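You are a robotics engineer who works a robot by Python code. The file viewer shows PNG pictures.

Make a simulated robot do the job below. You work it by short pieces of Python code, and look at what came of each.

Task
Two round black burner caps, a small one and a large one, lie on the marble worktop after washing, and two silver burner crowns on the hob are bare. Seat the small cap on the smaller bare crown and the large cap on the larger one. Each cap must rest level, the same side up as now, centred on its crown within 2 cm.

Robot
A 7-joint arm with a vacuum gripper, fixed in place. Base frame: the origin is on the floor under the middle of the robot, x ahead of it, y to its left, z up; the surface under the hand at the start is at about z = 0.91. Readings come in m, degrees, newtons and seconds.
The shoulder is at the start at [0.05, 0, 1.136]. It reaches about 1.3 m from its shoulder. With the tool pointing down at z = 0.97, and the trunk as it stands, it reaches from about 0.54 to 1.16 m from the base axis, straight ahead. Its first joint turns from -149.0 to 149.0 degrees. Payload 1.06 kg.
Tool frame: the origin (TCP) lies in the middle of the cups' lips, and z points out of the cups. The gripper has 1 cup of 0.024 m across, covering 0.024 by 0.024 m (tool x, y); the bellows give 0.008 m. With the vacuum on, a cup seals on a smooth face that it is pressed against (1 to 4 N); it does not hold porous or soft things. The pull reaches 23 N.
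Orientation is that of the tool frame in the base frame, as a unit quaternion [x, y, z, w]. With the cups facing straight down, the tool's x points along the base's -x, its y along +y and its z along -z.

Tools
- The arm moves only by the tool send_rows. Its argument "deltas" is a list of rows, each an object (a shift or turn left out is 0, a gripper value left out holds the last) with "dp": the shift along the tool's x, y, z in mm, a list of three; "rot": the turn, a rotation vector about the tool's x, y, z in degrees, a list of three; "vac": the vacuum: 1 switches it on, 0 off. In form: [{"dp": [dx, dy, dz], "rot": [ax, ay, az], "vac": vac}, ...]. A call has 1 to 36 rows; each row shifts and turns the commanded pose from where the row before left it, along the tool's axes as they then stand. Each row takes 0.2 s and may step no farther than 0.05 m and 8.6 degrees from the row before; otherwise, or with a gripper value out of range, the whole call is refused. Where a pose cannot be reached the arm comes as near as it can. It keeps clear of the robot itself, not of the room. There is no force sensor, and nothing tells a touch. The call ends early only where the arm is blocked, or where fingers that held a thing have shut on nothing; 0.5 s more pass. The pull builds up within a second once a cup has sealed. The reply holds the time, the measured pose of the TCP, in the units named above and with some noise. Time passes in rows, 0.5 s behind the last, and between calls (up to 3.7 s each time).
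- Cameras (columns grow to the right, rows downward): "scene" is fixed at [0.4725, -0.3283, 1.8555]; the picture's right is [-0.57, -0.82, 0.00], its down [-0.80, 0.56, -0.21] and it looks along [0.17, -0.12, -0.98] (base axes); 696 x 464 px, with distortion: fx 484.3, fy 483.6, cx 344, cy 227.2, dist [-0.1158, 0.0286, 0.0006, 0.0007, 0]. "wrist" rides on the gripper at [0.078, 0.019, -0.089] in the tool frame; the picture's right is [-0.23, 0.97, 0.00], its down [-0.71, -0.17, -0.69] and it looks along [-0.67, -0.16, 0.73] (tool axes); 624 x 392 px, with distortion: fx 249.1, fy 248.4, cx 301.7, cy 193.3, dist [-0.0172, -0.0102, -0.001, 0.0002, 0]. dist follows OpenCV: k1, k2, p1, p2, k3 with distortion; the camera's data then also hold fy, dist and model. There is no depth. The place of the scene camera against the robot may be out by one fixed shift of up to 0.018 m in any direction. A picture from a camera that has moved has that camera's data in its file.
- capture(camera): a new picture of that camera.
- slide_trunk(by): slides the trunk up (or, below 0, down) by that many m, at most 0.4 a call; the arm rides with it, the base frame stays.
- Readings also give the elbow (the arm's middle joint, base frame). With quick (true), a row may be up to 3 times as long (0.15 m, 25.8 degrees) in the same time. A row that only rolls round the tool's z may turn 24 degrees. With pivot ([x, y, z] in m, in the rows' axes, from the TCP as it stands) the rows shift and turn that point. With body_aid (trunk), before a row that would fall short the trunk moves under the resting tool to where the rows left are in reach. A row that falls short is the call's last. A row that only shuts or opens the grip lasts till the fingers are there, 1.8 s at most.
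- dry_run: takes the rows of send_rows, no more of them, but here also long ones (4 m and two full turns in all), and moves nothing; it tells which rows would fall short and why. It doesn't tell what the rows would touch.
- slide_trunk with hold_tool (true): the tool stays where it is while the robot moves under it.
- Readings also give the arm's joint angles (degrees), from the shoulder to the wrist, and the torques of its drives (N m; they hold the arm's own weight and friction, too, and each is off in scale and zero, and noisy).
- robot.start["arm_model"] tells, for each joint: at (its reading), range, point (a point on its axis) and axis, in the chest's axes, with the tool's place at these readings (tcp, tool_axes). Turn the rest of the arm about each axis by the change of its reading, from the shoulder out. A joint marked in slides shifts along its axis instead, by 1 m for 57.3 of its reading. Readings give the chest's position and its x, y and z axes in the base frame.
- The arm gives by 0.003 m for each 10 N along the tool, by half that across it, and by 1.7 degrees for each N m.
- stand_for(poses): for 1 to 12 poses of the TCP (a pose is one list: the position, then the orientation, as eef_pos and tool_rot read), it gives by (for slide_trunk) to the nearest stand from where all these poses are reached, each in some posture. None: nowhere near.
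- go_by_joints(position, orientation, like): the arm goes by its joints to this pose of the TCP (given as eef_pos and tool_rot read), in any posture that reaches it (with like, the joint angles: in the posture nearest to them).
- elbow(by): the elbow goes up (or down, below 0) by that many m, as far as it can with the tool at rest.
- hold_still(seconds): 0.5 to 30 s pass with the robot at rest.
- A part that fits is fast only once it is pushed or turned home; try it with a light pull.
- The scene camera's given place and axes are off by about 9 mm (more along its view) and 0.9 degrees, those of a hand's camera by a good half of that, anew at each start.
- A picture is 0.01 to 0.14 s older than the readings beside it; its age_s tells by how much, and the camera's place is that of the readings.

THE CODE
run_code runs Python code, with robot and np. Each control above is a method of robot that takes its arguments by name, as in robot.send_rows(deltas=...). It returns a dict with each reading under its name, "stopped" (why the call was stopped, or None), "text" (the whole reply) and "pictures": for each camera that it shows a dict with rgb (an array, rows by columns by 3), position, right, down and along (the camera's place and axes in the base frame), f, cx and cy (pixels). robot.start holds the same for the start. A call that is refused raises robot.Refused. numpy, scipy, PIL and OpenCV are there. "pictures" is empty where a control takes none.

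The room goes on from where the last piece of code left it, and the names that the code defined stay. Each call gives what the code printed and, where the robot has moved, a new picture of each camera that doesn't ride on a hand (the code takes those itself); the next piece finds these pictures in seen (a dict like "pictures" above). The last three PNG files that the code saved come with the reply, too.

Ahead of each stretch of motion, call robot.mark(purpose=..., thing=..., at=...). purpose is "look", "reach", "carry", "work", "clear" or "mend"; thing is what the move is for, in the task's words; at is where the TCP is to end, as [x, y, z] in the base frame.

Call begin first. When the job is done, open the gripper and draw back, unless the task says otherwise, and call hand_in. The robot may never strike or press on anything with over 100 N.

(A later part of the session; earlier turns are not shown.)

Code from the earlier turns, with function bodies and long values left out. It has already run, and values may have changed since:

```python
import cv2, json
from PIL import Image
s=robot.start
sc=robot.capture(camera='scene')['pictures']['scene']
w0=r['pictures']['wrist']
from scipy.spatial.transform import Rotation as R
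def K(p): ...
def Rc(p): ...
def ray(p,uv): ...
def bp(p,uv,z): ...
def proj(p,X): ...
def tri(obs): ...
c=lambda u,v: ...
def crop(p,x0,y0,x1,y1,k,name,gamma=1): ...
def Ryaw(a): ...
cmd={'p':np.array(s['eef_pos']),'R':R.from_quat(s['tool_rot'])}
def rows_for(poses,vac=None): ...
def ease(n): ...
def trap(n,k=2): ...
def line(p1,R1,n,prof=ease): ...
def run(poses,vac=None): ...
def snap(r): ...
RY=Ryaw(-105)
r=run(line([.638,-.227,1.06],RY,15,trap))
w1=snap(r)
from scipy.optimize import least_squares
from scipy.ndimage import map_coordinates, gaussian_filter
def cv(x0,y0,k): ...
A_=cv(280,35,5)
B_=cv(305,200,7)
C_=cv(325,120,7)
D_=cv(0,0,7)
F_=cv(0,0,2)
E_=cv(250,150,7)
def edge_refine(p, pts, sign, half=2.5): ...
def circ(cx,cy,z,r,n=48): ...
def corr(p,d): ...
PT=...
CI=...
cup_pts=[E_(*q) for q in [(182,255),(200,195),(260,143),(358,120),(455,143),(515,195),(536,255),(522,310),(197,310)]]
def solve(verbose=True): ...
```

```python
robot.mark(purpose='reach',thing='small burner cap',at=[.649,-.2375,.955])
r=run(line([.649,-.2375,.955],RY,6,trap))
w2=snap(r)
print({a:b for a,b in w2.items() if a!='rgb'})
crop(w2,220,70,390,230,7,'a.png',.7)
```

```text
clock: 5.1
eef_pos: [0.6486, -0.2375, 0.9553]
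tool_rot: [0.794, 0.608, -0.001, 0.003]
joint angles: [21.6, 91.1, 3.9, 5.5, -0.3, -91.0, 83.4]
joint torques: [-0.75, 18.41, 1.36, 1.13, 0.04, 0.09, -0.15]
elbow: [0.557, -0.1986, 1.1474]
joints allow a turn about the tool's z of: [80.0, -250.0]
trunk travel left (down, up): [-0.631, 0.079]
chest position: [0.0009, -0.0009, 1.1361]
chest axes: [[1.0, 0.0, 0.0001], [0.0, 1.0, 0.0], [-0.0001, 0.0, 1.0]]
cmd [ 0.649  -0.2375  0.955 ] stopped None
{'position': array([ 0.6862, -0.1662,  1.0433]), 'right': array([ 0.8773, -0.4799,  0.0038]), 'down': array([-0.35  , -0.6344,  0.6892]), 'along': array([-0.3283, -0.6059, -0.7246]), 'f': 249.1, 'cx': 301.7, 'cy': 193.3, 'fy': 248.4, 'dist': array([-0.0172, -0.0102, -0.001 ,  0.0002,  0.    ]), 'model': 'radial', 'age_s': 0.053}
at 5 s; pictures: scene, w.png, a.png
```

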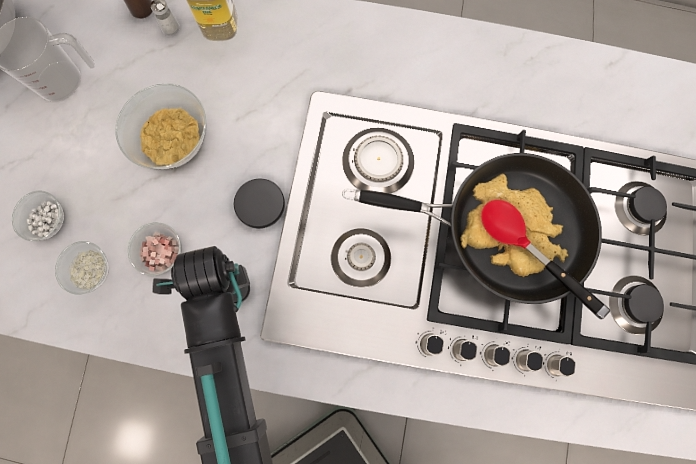

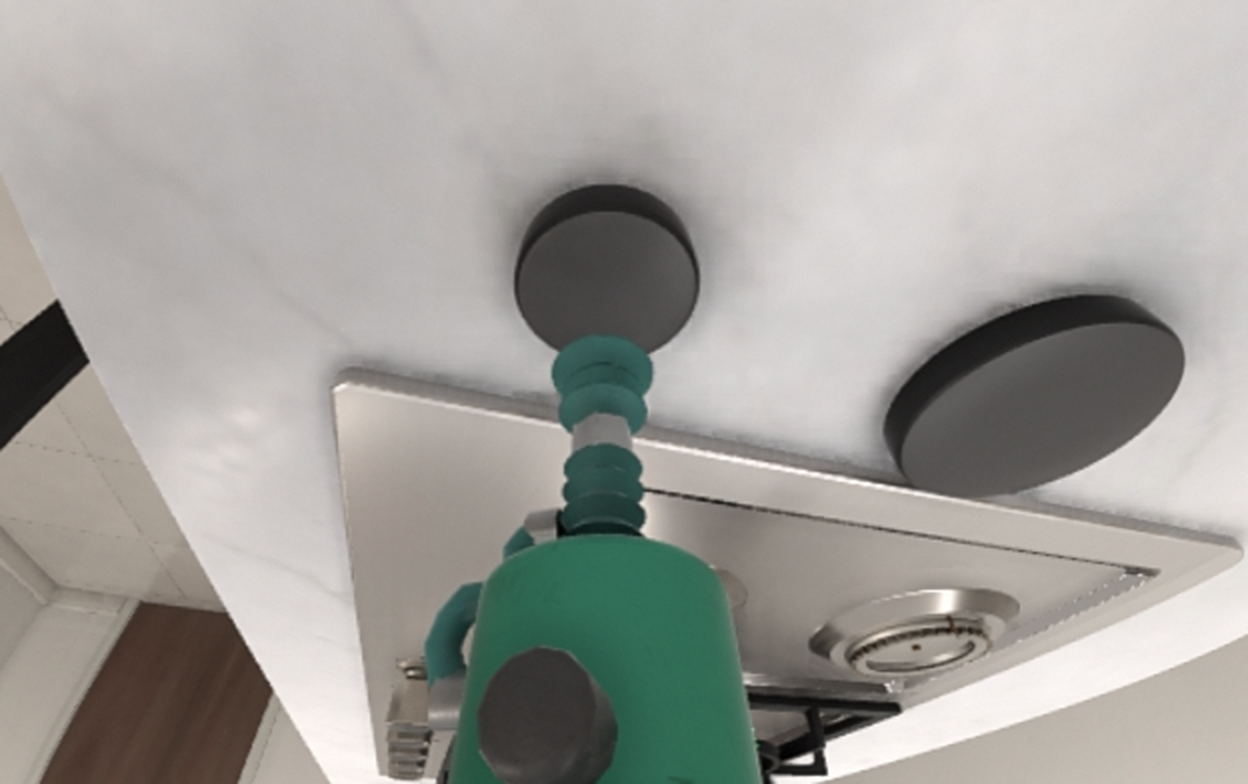

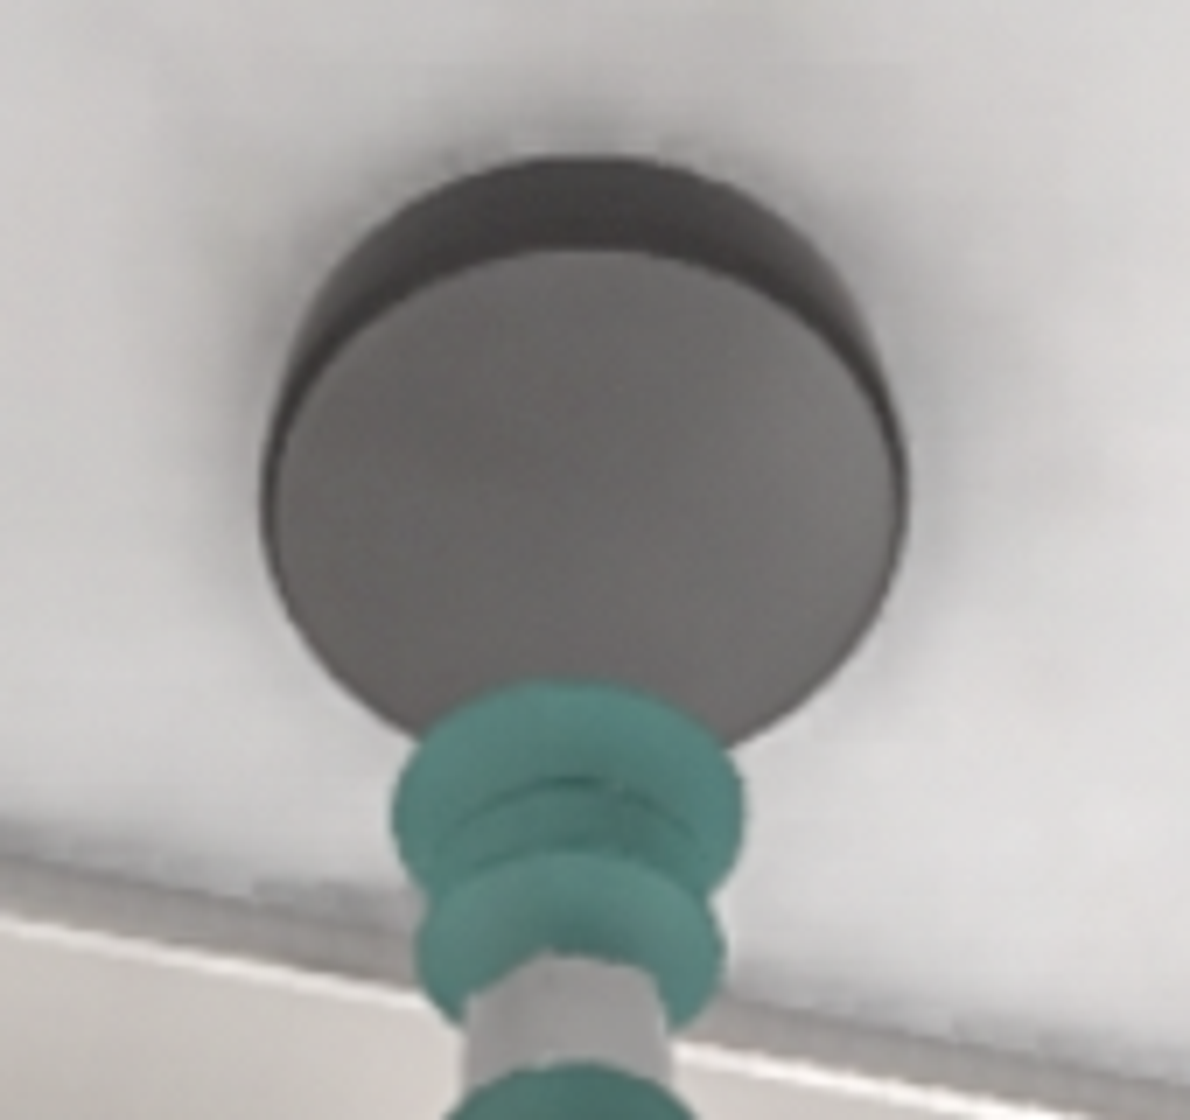

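```python
G_=cv(220,70,7)
CI['Scap'].append((w2,[G_(*q) for q in [(590,248),(720,272),(830,350),(893,500),(858,635),(740,742),(410,735),(315,645),(277,510),(335,360),(450,277)]]))
CI['Lcap'].append((w2,[F_(*q) for q in [(1120,322),(1165,331),(1184,360),(1150,422),(1070,474),(970,497),(920,488),(901,455),(940,395),(1030,341)]]))
PT['Ljet'].append((w2,F_(916,647)))
PT['cornA'].append((w2,F_(1243,553)))
PT['recA'].append((w2,F_(1158,573)))
PT['cornB'].append((w2,F_(338,385)))
E,CAM=solve()
# cap thickness
for k,uv in [('Scap',G_(590,156)),('Lcap',F_(1000,314))]:
    for z in np.arange(.9,.916,.002):
        print(k,round(z,3),round(np.linalg.norm(bp(CAM(w2),uv,z)[:2]-E[k][:2])-E[k][3],4),end='; ')
    print()
def overlay(p,curves,box,k,name,gamma=1):
    x0,y0,x1,y1=box; a=(255*(p['rgb'][y0:y1,x0:x1]/255.)**gamma).astype(np.uint8)
    a=cv2.resize(a,None,fx=k,fy=k,interpolation=cv2.INTER_CUBIC)
    for X,col in curves:
        for u,v in np.atleast_2d(proj(CAM(p),X)): cv2.circle(a,(int(round((u-x0+.5)*k-.5)),int(round((v-y0+.5)*k-.5))),2,col,-1)
    Image.fromarray(a).save(name)
overlay(w2,[(circ(*E['Scap']),(255,0,0)),(circ(*E['Lcap']),(255,0,0))],(240,80,610,260),4,'a.png',.7)
crop(w2,395,285,520,355,11,'b.png')
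crop(w1,390,220,490,290,13,'c.png')
```

```text
cost 47.41288524187373 77
scene [0.0099 0.0004 0.0376] [0.4524 0.8455 0.3978]
wrist [-0.0001  0.0008 -0.0047] [-0.4589  0.058   0.3038]
Ljet [ 0.7013 -0.5999  0.9276] [0.0016 0.002  0.0016]
Sjet [ 0.564  -0.4583  0.9266] [0.0012 0.0018 0.0018]
cornA [ 0.896  -0.5792  0.9229] [0.0021 0.0023 0.002 ]
recA [ 0.8475 -0.5726  0.9218] [0.0019 0.0022 0.002 ]
cornB [ 0.5488 -0.2239  0.921 ] [0.0015 0.0013 0.0019]
recC [ 0.6752 -0.7394  0.9221] [0.0027 0.0038 0.0033]
htip [ 0.6577 -0.4796  1.0435] [0.003  0.0056 0.004 ]
hfer [ 0.6387 -0.4995  1.0411] [0.0032 0.0056 0.0042]
Scap [ 0.6508 -0.234   0.928   0.025 ] [0.0005 0.0008 0.0012 0.0002]
Lcap [ 0.7627 -0.3606  0.928   0.0473] [0.0007 0.0008 0.0011 0.0002]
Scap 0.9 -0.0046; Scap 0.902 -0.0038; Scap 0.904 -0.003; Scap 0.906 -0.0022; Scap 0.908 -0.0014; Scap 0.91 -0.0006; Scap 0.912 0.0002; Scap 0.914 0.001; Scap 0.916 0.0017; 
Lcap 0.9 -0.0143; Lcap 0.902 -0.0122; Lcap 0.904 -0.01; Lcap 0.906 -0.0077; Lcap 0.908 -0.0055; Lcap 0.91 -0.0032; Lcap 0.912 -0.0009; Lcap 0.914 0.0014; Lcap 0.916 0.0038;
at 5 s; pictures: a.png, b.png, c.png
```

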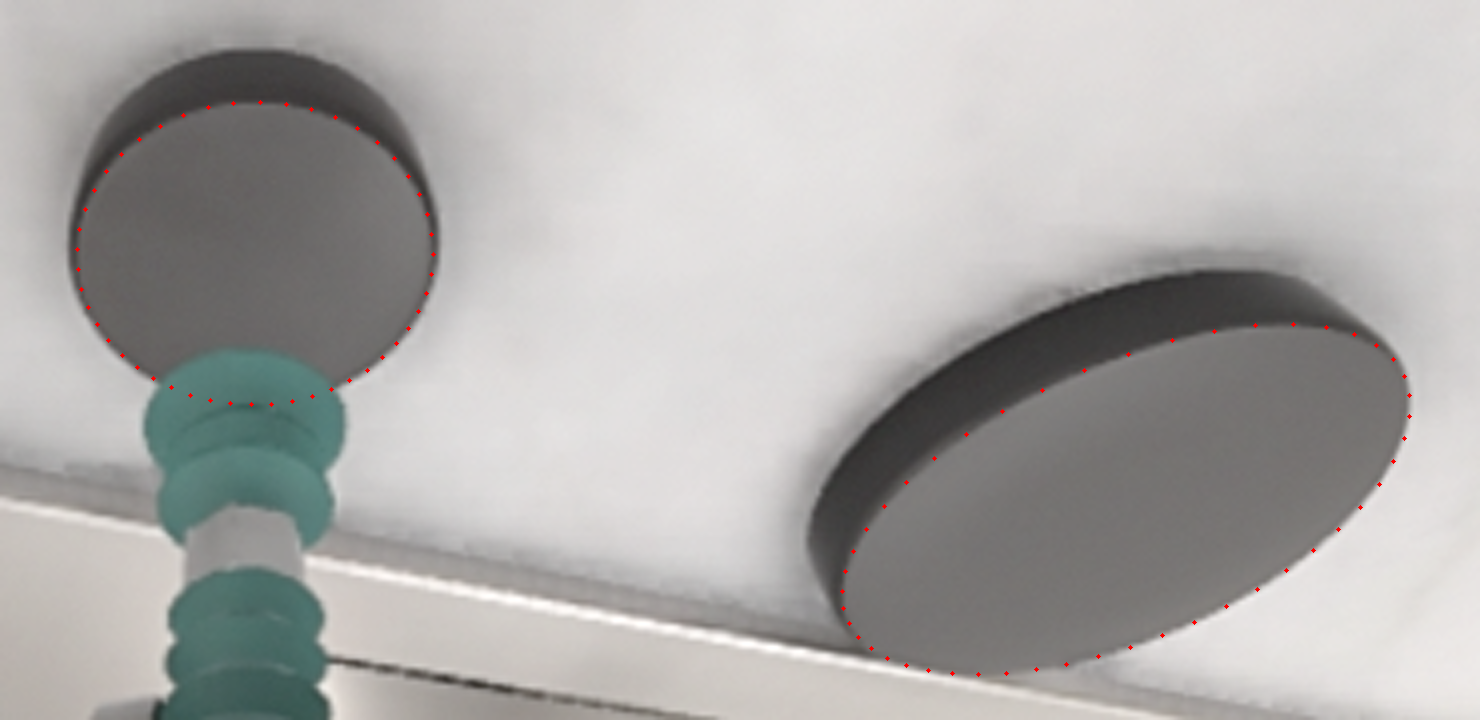

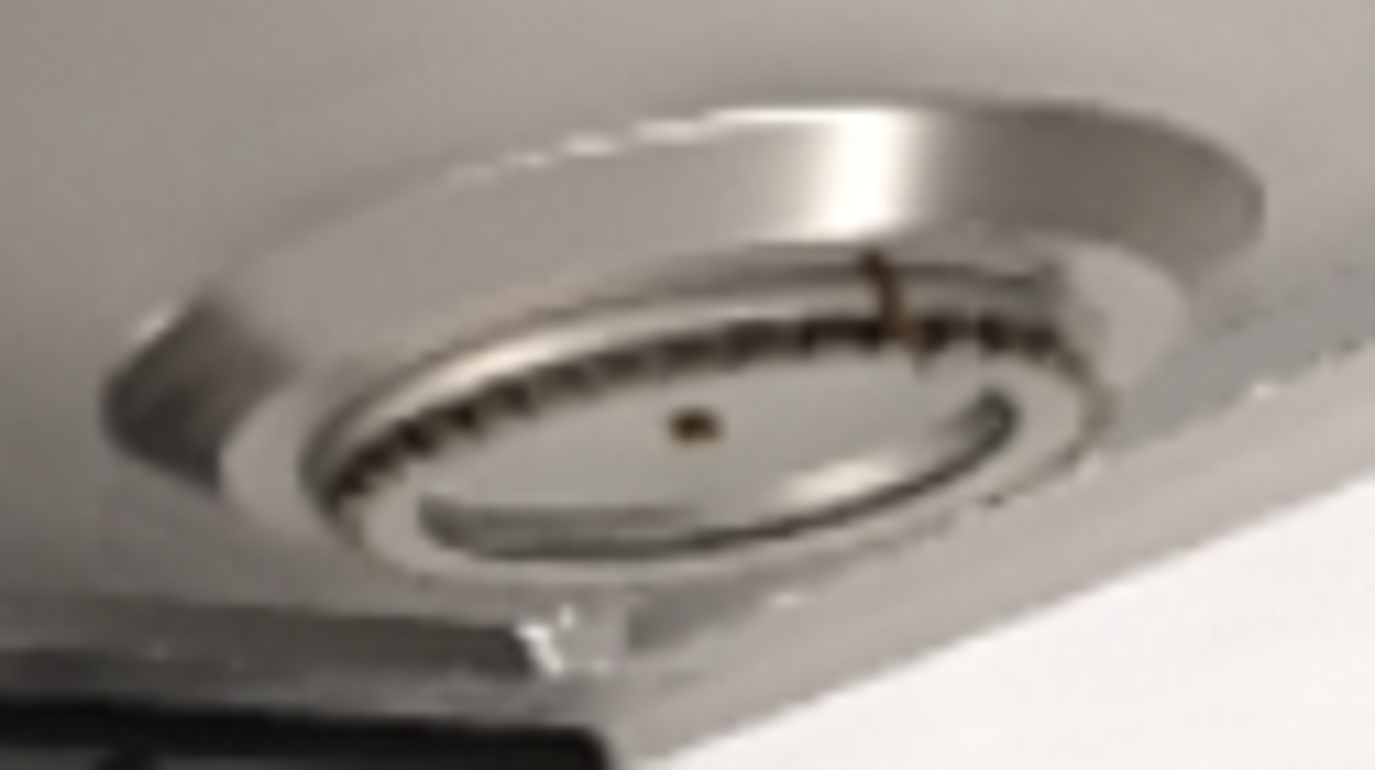

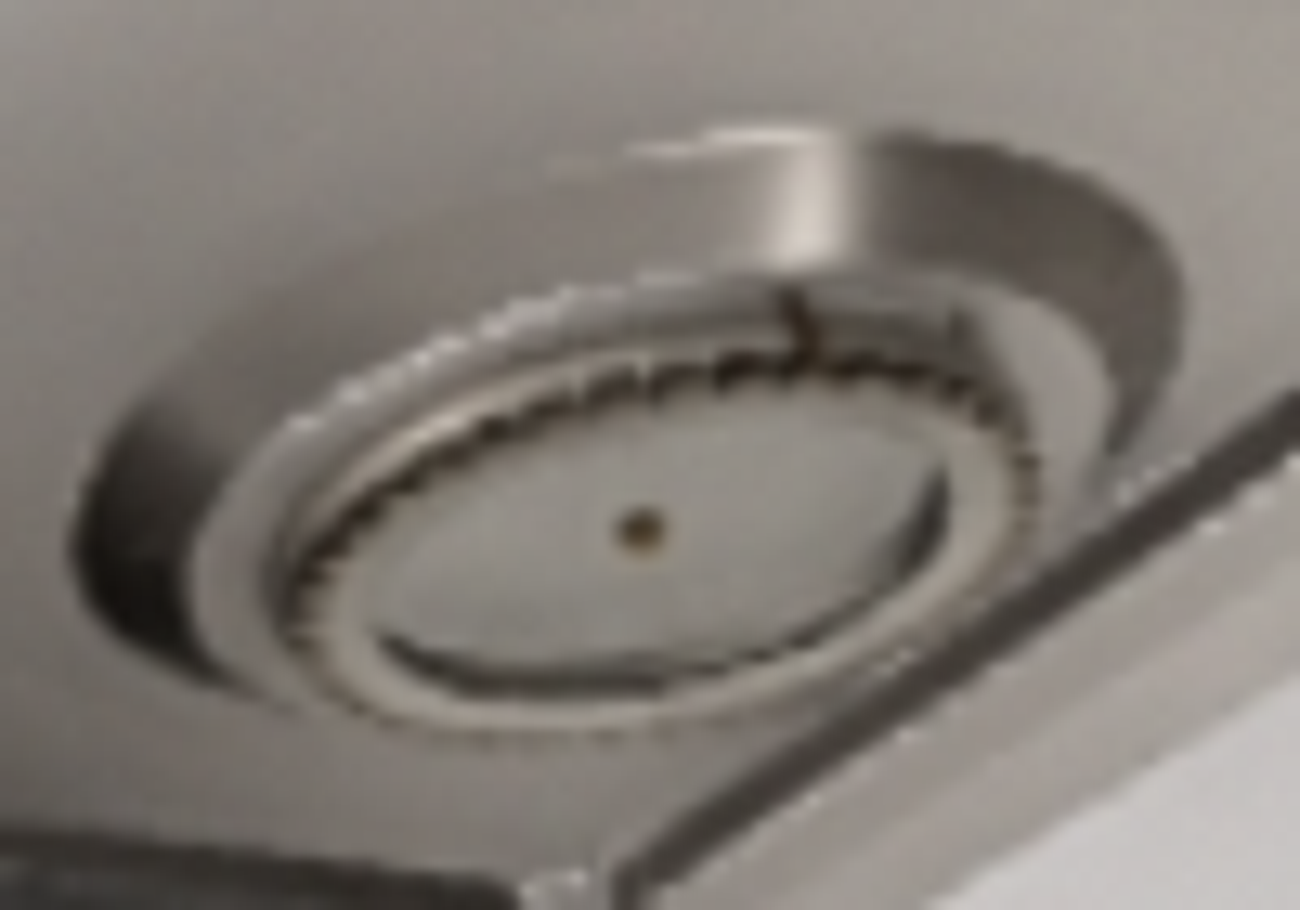

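```python
def avgcap(cam='wrist',n=6):
    L=[robot.capture(camera=cam)['pictures'][cam] for _ in range(n)]
    q=dict(L[0])
    for k in ['position','right','down','along']: q[k]=np.mean([p[k] for p in L],0)
    q['rgb']=np.mean([p['rgb'] for p in L],0).round().astype(np.uint8)
    if cam=='wrist': print('pos',q['position'],'sd',np.std([p['position'] for p in L],0),'along',q['along'],np.std([p['along'] for p in L],0))
    q['n']=n
    return q
q=avgcap()
for k in ['position','right','down','along','rgb','n']: w2[k]=q[k]
def solve():
    pn=list(PT);cn=list(CI)
    ws=[]
    for v in list(PT.values())+list(CI.values()):
        for p,_ in v:
            if p['f']<400 and not any(p is w for w in ws): ws.append(p)
    idx={id(w):12+6*i for i,w in enumerate(ws)}; n0=12+6*len(ws)
    x0=np.r_[np.zeros(n0),np.concatenate([tri(PT[k])[0] for k in pn]),
       np.concatenate([np.r_[bp(CI[k][0][0],CI[k][0][1],.93).mean(0),.03] for k in cn])]
    def cam(p,x):
        if p['f']>400: return corr(p,x[:6])
        j=idx.get(id(p)); return corr(p,x[6:12]+(x[j:j+6] if j else 0))
    def res(x):
        o=[x[:3]/np.array([.012,.012,.016]),x[3:6]/np.radians(.7),x[6:9]/.0035,x[9:12]/np.radians(.4)]
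        C={id(w):cam(w,x) for w in ws}; cs=cam(sc,x); g=lambda p:C.get(id(p),cs)
        for w in ws:
            j=idx[id(w)]; f=.5 if w.get('n') else 1; o+= [x[j:j+3]/.001/f,x[j+3:j+6]/np.radians(.12)/f]
        o.append((proj(cs,s['eef_pos'])-(149.7,109.8))/1.0)
        X=bp(corr(w0,x[6:12]),cup_pts,s['eef_pos'][2]+.0003); d=np.linalg.norm(X[:,:2]-s['eef_pos'][:2],axis=1); o.append((d-d.mean())/.0005); o.append([(d.mean()-.012)/.0003])
        i=n0
        for k in pn:
            sg=3 if k[0]=='h' else (.5 if 'jet' in k else 1.)
            for p,uv in PT[k]: o.append((proj(g(p),x[i:i+3])-uv)/sg)
            i+=3
        for k in cn:
            for p,uv in CI[k]:
                q=g(p);X=bp(q,uv,x[i+2]); d=np.linalg.norm(X[:,:2]-x[i:i+2],axis=1)-x[i+3]
                o.append(d/np.linalg.norm(X-q['position'],axis=1)*p['f']/.5*min(1,np.sqrt(8/len(uv))))
            i+=4
        return np.concatenate(o)
    so=least_squares(res,x0,x_scale=.01); x=so.x; sd=np.sqrt(np.diag(np.linalg.inv(so.jac.T@so.jac)))
    out={};i=n0
    print('cost',2*so.cost,len(so.fun)-len(x)); print('scene',x[:3],np.degrees(x[3:6]));print('wrist',x[6:9],np.degrees(x[9:12]))
    for k in pn: out[k]=x[i:i+3];print(k,x[i:i+3],sd[i:i+3]);i+=3
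    for k in cn: out[k]=x[i:i+4];print(k,x[i:i+4],sd[i:i+4]);i+=4
    return out,(lambda p:cam(p,x))
H_=cv(395,285,11);I_=cv(390,220,13)
CI['Lcrown']=[(w1,[I_(*q) for q in [(330,620),(400,515),(540,432),(700,395),(860,390),(960,420),(1010,490),(940,605),(780,690),(560,730),(400,705)]]),
 (w2,[H_(*q) for q in [(360,515),(450,445),(620,385),(830,348),(1000,355),(1082,405),(980,490),(780,555),(560,582),(410,562)]]),
 (sc,[C_(*q) for q in [(228,262),(378,118),(530,262),(378,408)]])]
E,CAM=solve()
```

```text
pos [ 0.6862 -0.1662  1.0433] sd [0. 0. 0.] along [-0.3283 -0.6059 -0.7246] [0. 0. 0.]
cost 35.63075231980593 98
scene [ 0.0108 -0.0005  0.0353] [0.4956 1.0038 0.0024]
wrist [-0.0007  0.0016 -0.0015] [-0.0028  0.299   0.0118]
Ljet [ 0.7032 -0.6057  0.9214] [0.0019 0.0033 0.0024]
Sjet [ 0.5635 -0.463   0.9218] [0.0015 0.0026 0.0023]
cornA [ 0.8988 -0.582   0.9181] [0.0025 0.0034 0.0028]
recA [ 0.8498 -0.5758  0.9168] [0.0023 0.0033 0.0028]
cornB [ 0.5462 -0.2269  0.9166] [0.0019 0.0016 0.0024]
recC [ 0.678  -0.7471  0.9153] [0.0029 0.0052 0.0038]
htip [ 0.658  -0.4834  1.0402] [0.0031 0.0058 0.0042]
hfer [ 0.6391 -0.5037  1.0375] [0.0033 0.006  0.0044]
Scap [ 0.6494 -0.2368  0.9231  0.0254] [0.0008 0.0012 0.002  0.0003]
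Lcap [ 0.7636 -0.3635  0.9235  0.0477] [0.0009 0.0016 0.002  0.0003]
Lcrown [ 0.7033 -0.6065  0.9272  0.0432] [0.0018 0.0032 0.0023 0.0004]
at 5 s; pictures: none, as the robot has not moved
```

```python
w2.pop('n')
robot.mark(purpose='reach',thing='small burner cap',at=[.6494,-.2368,.9185])
P=line([.6494,-.2368,.9185],RY,5); P+= [P[-1]]*2
r=run(P,{3:1})
w3=snap(r)
crop(w3,220,110,390,290,6,'a.png',.7)
```

```text
clock: 6.6
eef_pos: [0.6506, -0.2373, 0.9215]
tool_rot: [0.794, 0.608, -0.001, 0.004]
joint angles: [21.5, 88.1, 4.0, 5.5, -0.3, -87.8, 83.6]
joint torques: [-1.01, -2.38, -2.12, -1.78, 0.3, -0.5, -0.31]
elbow: [0.5569, -0.1983, 1.1174]
joints allow a turn about the tool's z of: [80.0, -250.0]
trunk travel left (down, up): [-0.631, 0.079]
chest position: [0.0007, -0.0008, 1.1362]
chest axes: [[1.0, -0.0001, 0.0004], [0.0001, 1.0, -0.0001], [-0.0004, 0.0001, 1.0]]
cmd [ 0.6494 -0.2368  0.9185] stopped None
at 7 s; pictures: scene, w.png, a.png
```

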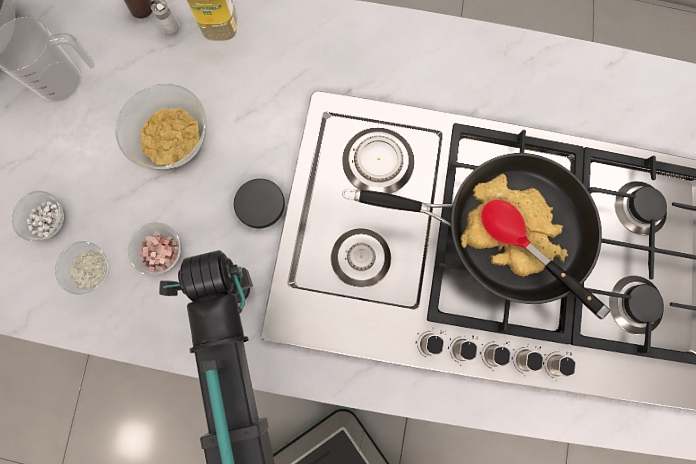

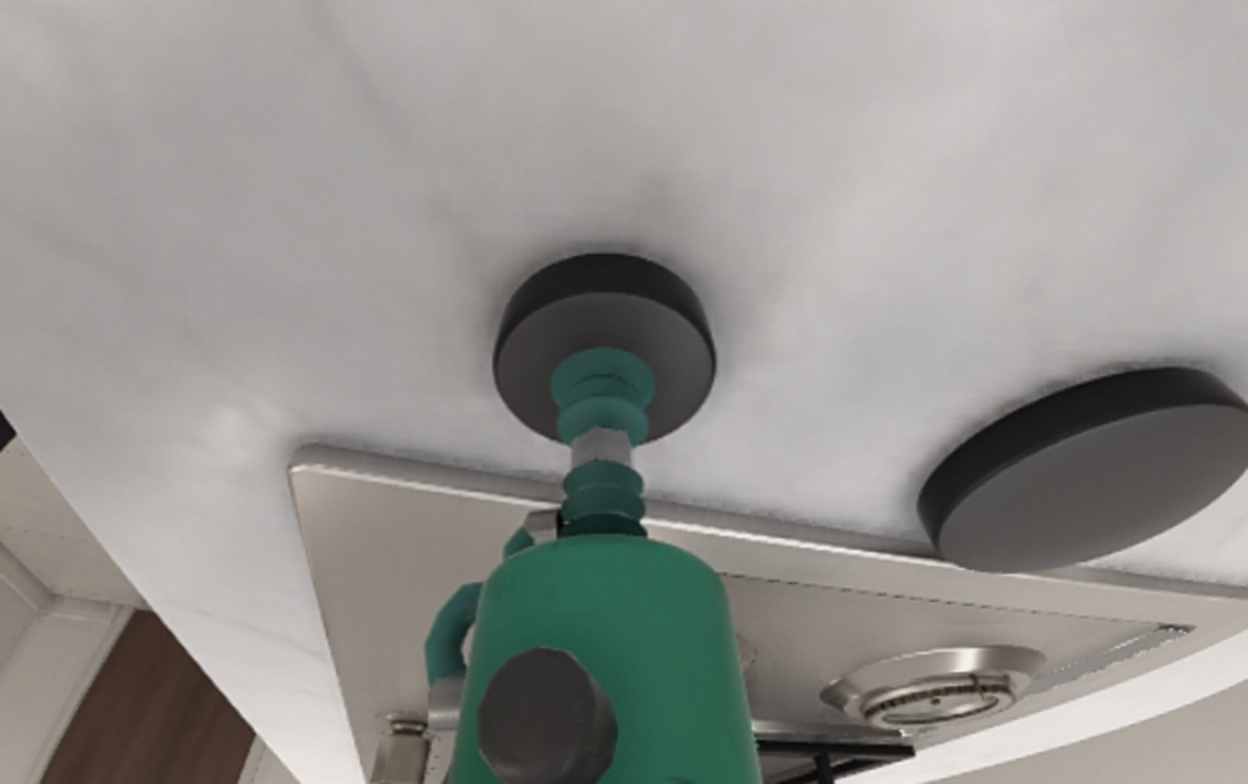

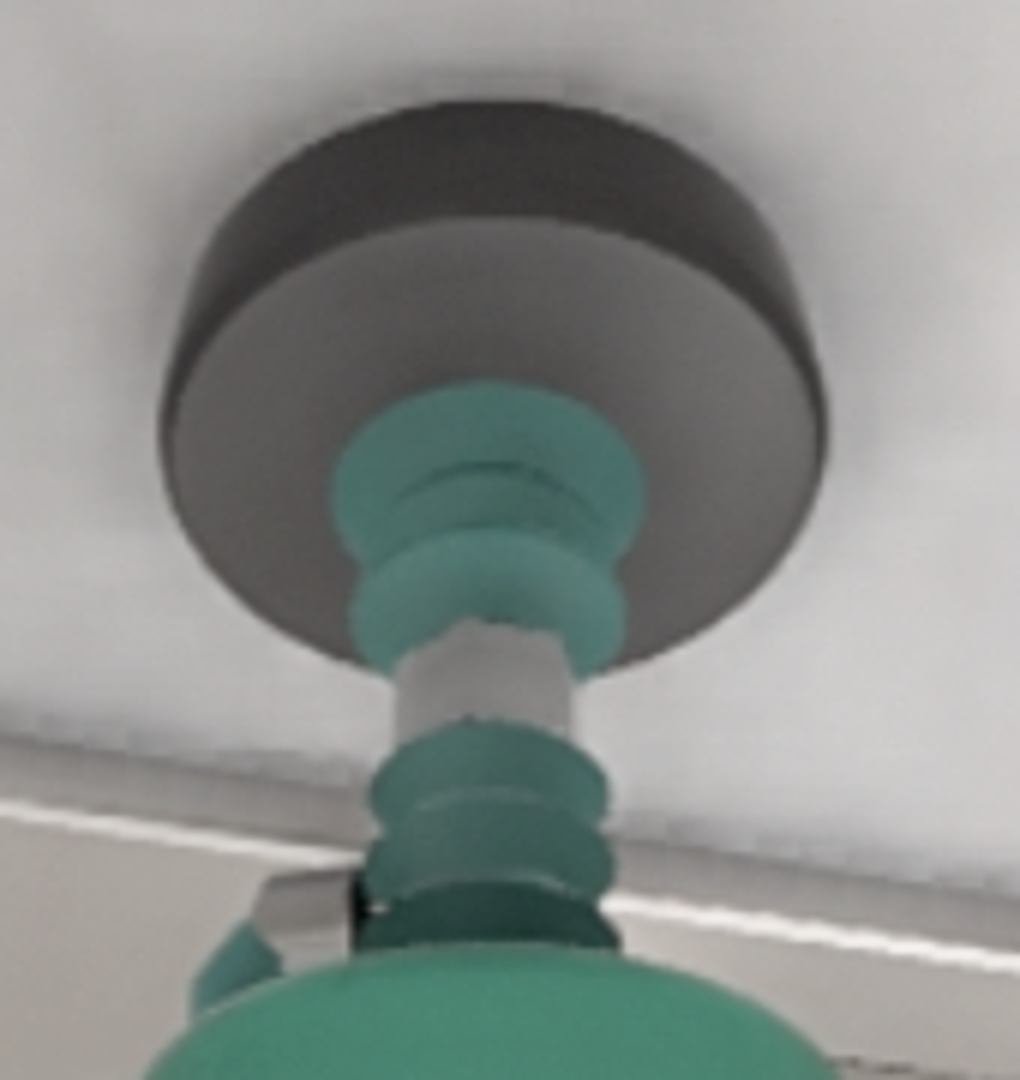

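```python
def bez(ctrl,R1,n,prof=ease):
    from math import comb
    C=np.array([cmd['p']]+[np.array(c_,float) for c_ in ctrl]); m=len(C)-1
    t=np.linspace(0,1,400); B=sum(comb(m,i)*((1-t)**(m-i)*t**i)[:,None]*C[i] for i in range(m+1))
    L=np.r_[0,np.cumsum(np.linalg.norm(np.diff(B,axis=0),axis=1))]; L/=L[-1]
    Ra=cmd['R']; rv=(Ra.inv()*R1).as_rotvec()
    return [(np.array([np.interp(u,L,B[:,j]) for j in range(3)]),Ra*R.from_rotvec(rv*u)) for u in prof(n)]
J_=cv(220,110,6)
CI['Scap'].append((w3,[J_(*q) for q in [(500,216),(640,238),(760,315),(814,440),(775,565),(660,652),(330,655),(215,565),(176,445),(235,315),(360,238)]]))
robot.mark(purpose='carry',thing='small burner cap',at=[.5635,-.462,1.03])
P=bez([[.6494,-.2368,1.03],[.63,-.29,1.03],[.5635,-.462,1.03]],RY,14)
r=run(P)
w4=snap(r)
crop(w4,220,30,400,240,5,'a.png',.8)
```

```text
clock: 9.7
eef_pos: [0.5616, -0.4621, 1.0307]
tool_rot: [0.794, 0.608, -0.002, 0.002]
joint angles: [42.0, 97.3, 5.4, 6.8, -0.2, -97.1, 63.0]
joint torques: [-0.69, 4.56, 2.48, 1.17, 0.03, -0.07, -0.29]
elbow: [0.4884, -0.3954, 1.2102]
joints allow a turn about the tool's z of: [110.0, -230.0]
trunk travel left (down, up): [-0.631, 0.079]
chest position: [0.0009, -0.001, 1.1361]
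chest axes: [[1.0, 0.0, 0.0001], [0.0, 1.0, 0.0001], [-0.0001, -0.0001, 1.0]]
cmd [ 0.5635 -0.462   1.03  ] stopped None
at 10 s; pictures: scene, w.png, a.png
```

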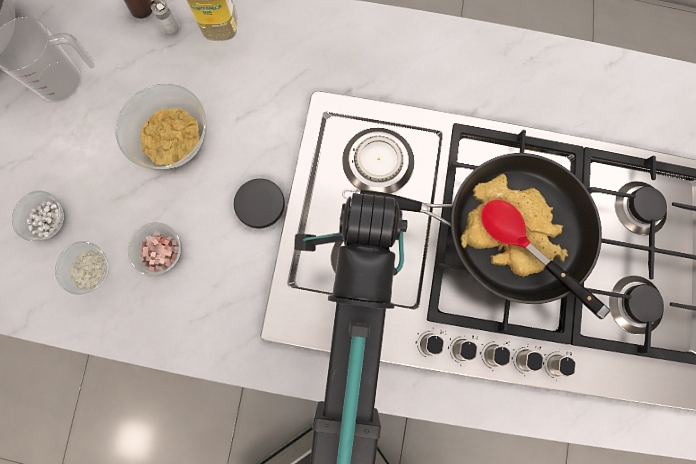

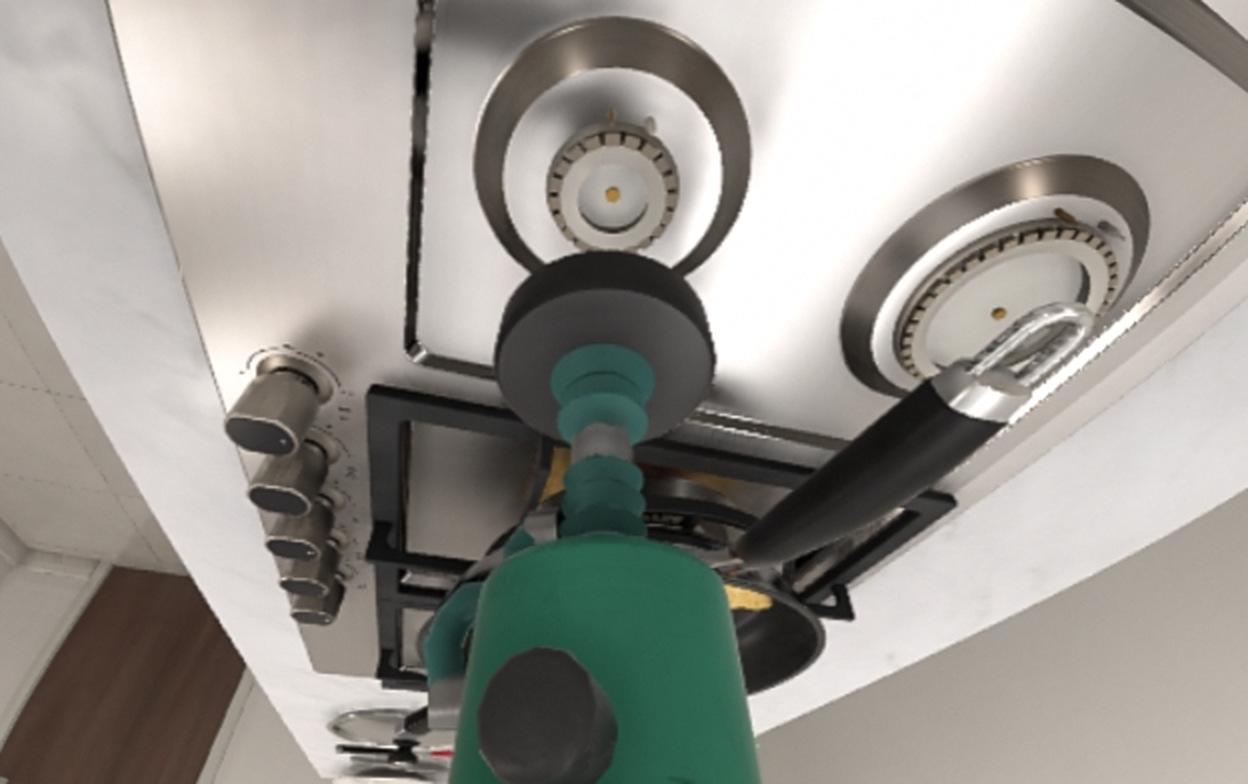

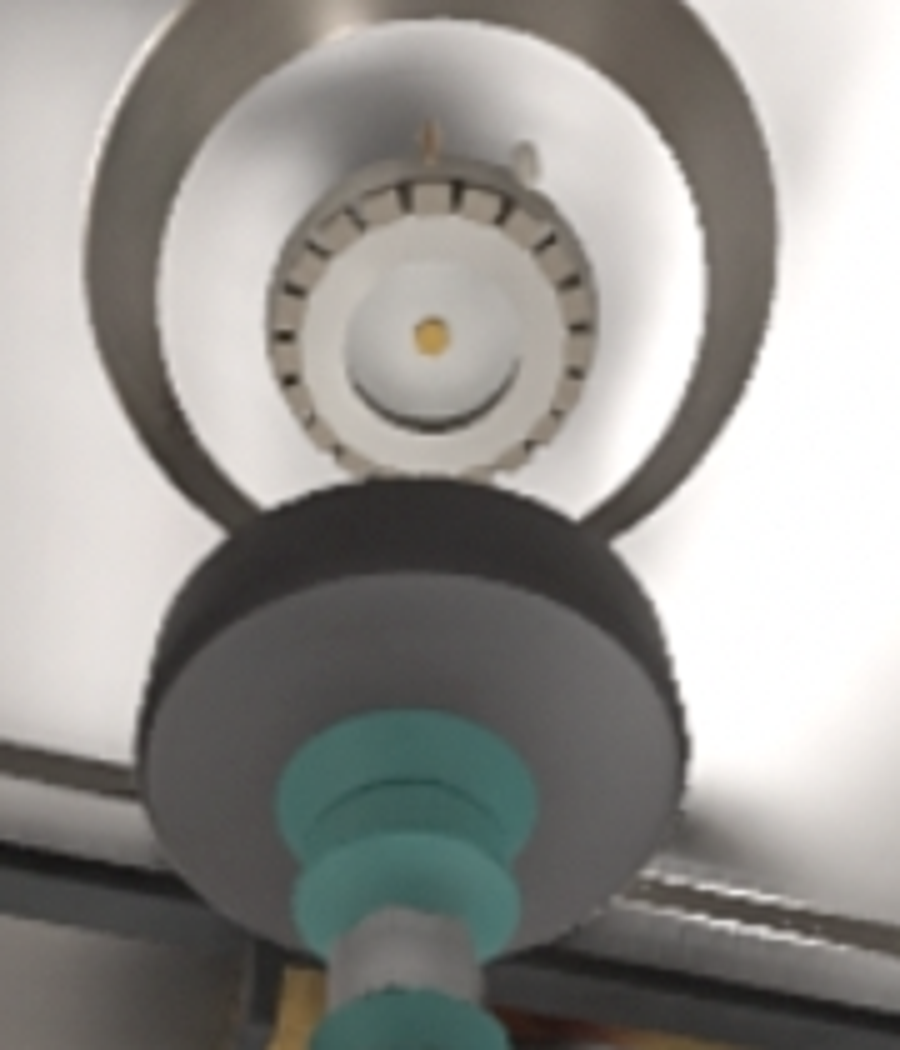

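```python
K_=cv(220,30,5)
PT['Sjet'].append((w4,K_(431,338)))
PT['Ljet'].append((w4,F_(998.5,313.5)))
PT['htip'].append((w4,F_(1088,315)))
PT['hfer'].append((w4,F_(985,385)))
PT['Ljet'].append((w3,F_(937,705)))
PT['cornB'].append((w3,F_(293,467)))
PT['recA'].append((w3,F_(1194,629)))
PT['recD']=[(sc,c(868,874)),(w4,F_(409,358))]
CI['Scrown']=[(w4,[K_(*q) for q in [(432,214),(520,245),(568,340),(530,435),(432,474),(340,440),(299,345),(340,250)]]),
  (w1,[B_(*q) for q in [(200,263),(270,280),(298,320),(270,362),(200,383),(135,368)]]),
  (sc,[C_(*q) for q in [(177,955),(255,877),(333,955),(255,1032)]])]
CI['Lcrown'].append((w4,[F_(*q) for q in [(913,345),(935,300),(985,260),(1050,239),(1095,248),(1109,280)]]))
E,CAM=solve()
def held(p,r,uv,rad):
    q=corr(p,np.zeros(6)); q=CAM(dict(p))
    Rt=R.from_quat(r['tool_rot'])
    # tool origin consistent with this picture's camera data
    off=R.from_quat(s['tool_rot']).inv().apply(np.array(w0['position'])-s['eef_pos'])
    o=np.array(p['position'])-Rt.apply(off)
    f=lambda x:np.linalg.norm(bp(q,uv,x[2])[:,:2]-x[:2],axis=1)-rad
    x=least_squares(f,o,x_scale=.01).x
    print('tool off',off,'origin',o,'eef',r['eef_pos']); return x-o
print('cap',held(w4,r,[K_(*q) for q in [(415,571),(530,590),(630,655),(678,765),(645,870),(560,935),(270,935),(185,870),(149,765),(195,660),(300,590)]],E['Scap'][3]))
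print('cup',held(w4,r,[K_(*q) for q in [(408,709),(480,725),(525,765),(538,805),(520,855),(295,855),(277,805),(292,762),(335,725)]],.012))
print('cup free',held(w0,s,cup_pts,.012))
overlay(w4,[(circ(*E['Scrown']),(255,0,0)),(circ(*E['Lcrown']),(255,0,0))],(230,0,590,210),4,'a.png')
```

```text
cost 63.924434705006895 144
scene [ 0.0123 -0.0012  0.0358] [ 0.5044  0.919  -0.168 ]
wrist [-0.0008  0.0017 -0.0008] [ 0.0311  0.3578 -0.0907]
Ljet [ 0.7041 -0.6058  0.9215] [0.0013 0.0022 0.0019]
Sjet [ 0.5639 -0.4643  0.9213] [0.0011 0.0016 0.002 ]
cornA [ 0.8998 -0.5817  0.918 ] [0.0019 0.0028 0.0024]
recA [ 0.8509 -0.5762  0.916 ] [0.0016 0.0026 0.0022]
cornB [ 0.5464 -0.2274  0.9167] [0.0016 0.0012 0.0019]
recC [ 0.6795 -0.7475  0.915 ] [0.0023 0.0041 0.0035]
htip [ 0.6578 -0.4867  1.0397] [0.0023 0.0039 0.0033]
hfer [ 0.6401 -0.5032  1.0365] [0.002  0.0047 0.0036]
recD [ 0.4256 -0.4933  0.9146] [0.0024 0.0023 0.0034]
Scap [ 0.6494 -0.2374  0.9223  0.0254] [0.0007 0.001  0.0016 0.0002]
Lcap [ 0.7641 -0.3637  0.9232  0.0478] [0.0008 0.0013 0.0017 0.0003]
Lcrown [ 0.7046 -0.6066  0.927   0.0432] [0.0013 0.0021 0.0018 0.0003]
Scrown [ 0.5643 -0.4639  0.929   0.021 ] [0.001  0.0015 0.0017 0.0002]
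tool off [ 0.0792  0.02   -0.089 ] origin [ 0.5596 -0.4625  1.0301] eef [0.5616, -0.4621, 1.0307]
cap [ 0.0015 -0.0006  0.0015]
tool off [ 0.0792  0.02   -0.089 ] origin [ 0.5596 -0.4625  1.0301] eef [0.5616, -0.4621, 1.0307]
cup [0.0023 0.0025 0.0068]
tool off [ 0.0792  0.02   -0.089 ] origin [ 0.8902 -0.3011  1.1805] eef [0.8902, -0.3011, 1.1805]
cup free [-0.0022  0.0005  0.003 ]
at 10 s; pictures: a.png
```

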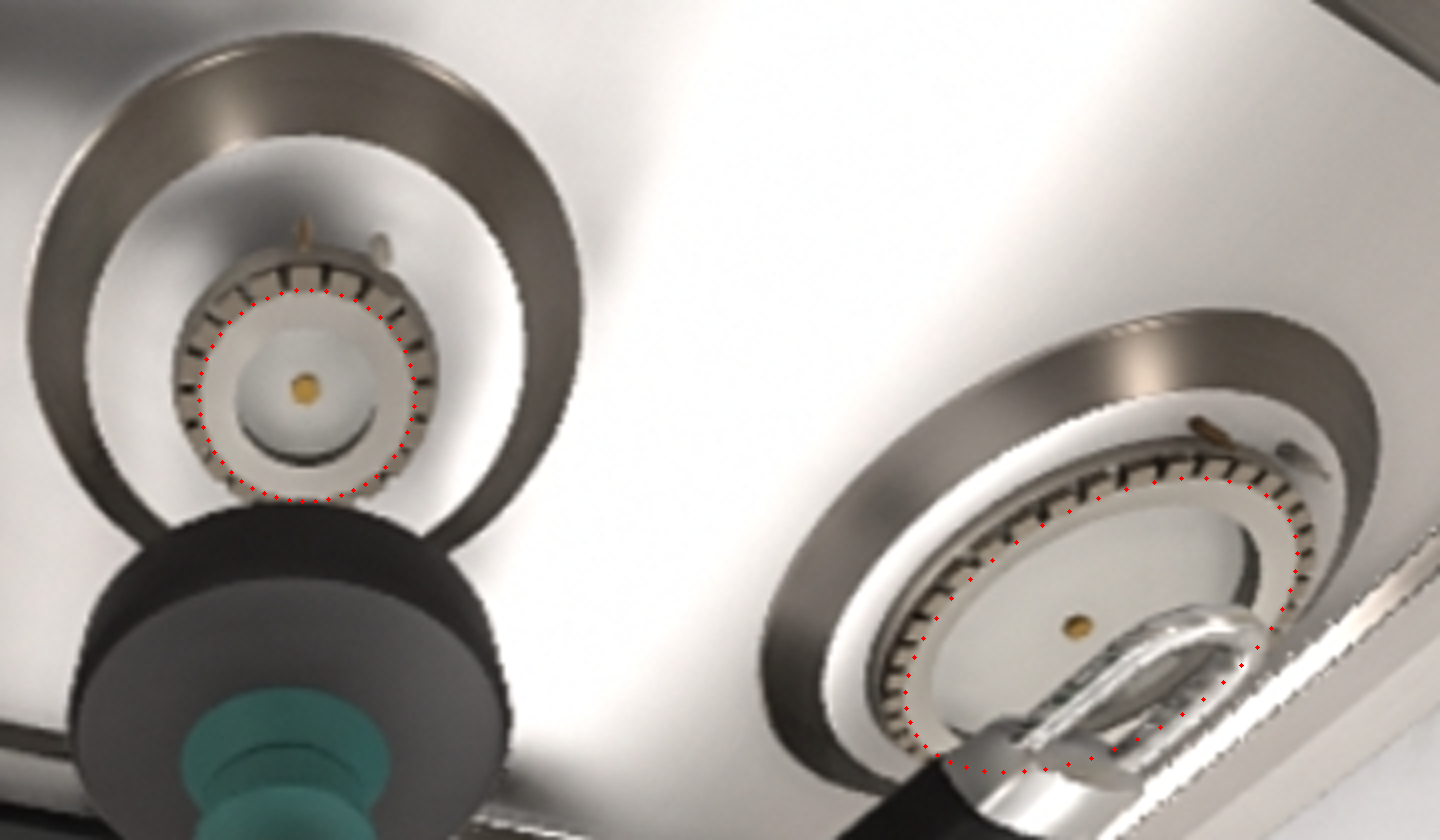

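```python
def fitc(q,uv,rad,x0):
    return least_squares(lambda x:np.linalg.norm(bp(q,uv,x[2])[:,:2]-x[:2],axis=1)-rad,x0,x_scale=.01).x
capuv=[K_(*q) for q in [(415,571),(530,590),(630,655),(678,765),(645,870),(560,935),(270,935),(185,870),(149,765),(195,660),(300,590)]]
hc=fitc(CAM(w4),capuv,E['Scap'][3],cmd['p']); d=E['Scrown'][:2]-hc[:2]; print(hc,d)
d=np.clip(d,-.003,.003)
T=np.r_[cmd['p'][:2]+d*.8,.954]
robot.mark(purpose='carry',thing='small burner cap',at=T.tolist())
r=run(line(T,RY,6))
w5=snap(r)
crop(w5,170,50,440,260,5,'a.png',.8)
```

```text
[ 0.5606 -0.4627  1.0312] [ 0.0036 -0.0012]
clock: 11.2
eef_pos: [0.5633, -0.4626, 0.9544]
tool_rot: [0.794, 0.608, -0.002, 0.002]
joint angles: [42.0, 91.0, 5.4, 6.7, -0.2, -90.7, 63.0]
joint torques: [-0.4, 5.44, 0.84, 0.53, 0.02, 0.07, -0.22]
elbow: [0.4887, -0.3959, 1.1463]
joints allow a turn about the tool's z of: [110.0, -230.0]
trunk travel left (down, up): [-0.631, 0.079]
chest position: [0.001, -0.0009, 1.1361]
chest axes: [[1.0, 0.0, 0.0], [0.0, 1.0, 0.0], [0.0, 0.0, 1.0]]
cmd [ 0.5659 -0.4629  0.954 ] stopped None
at 11 s; pictures: scene, w.png, a.png
```

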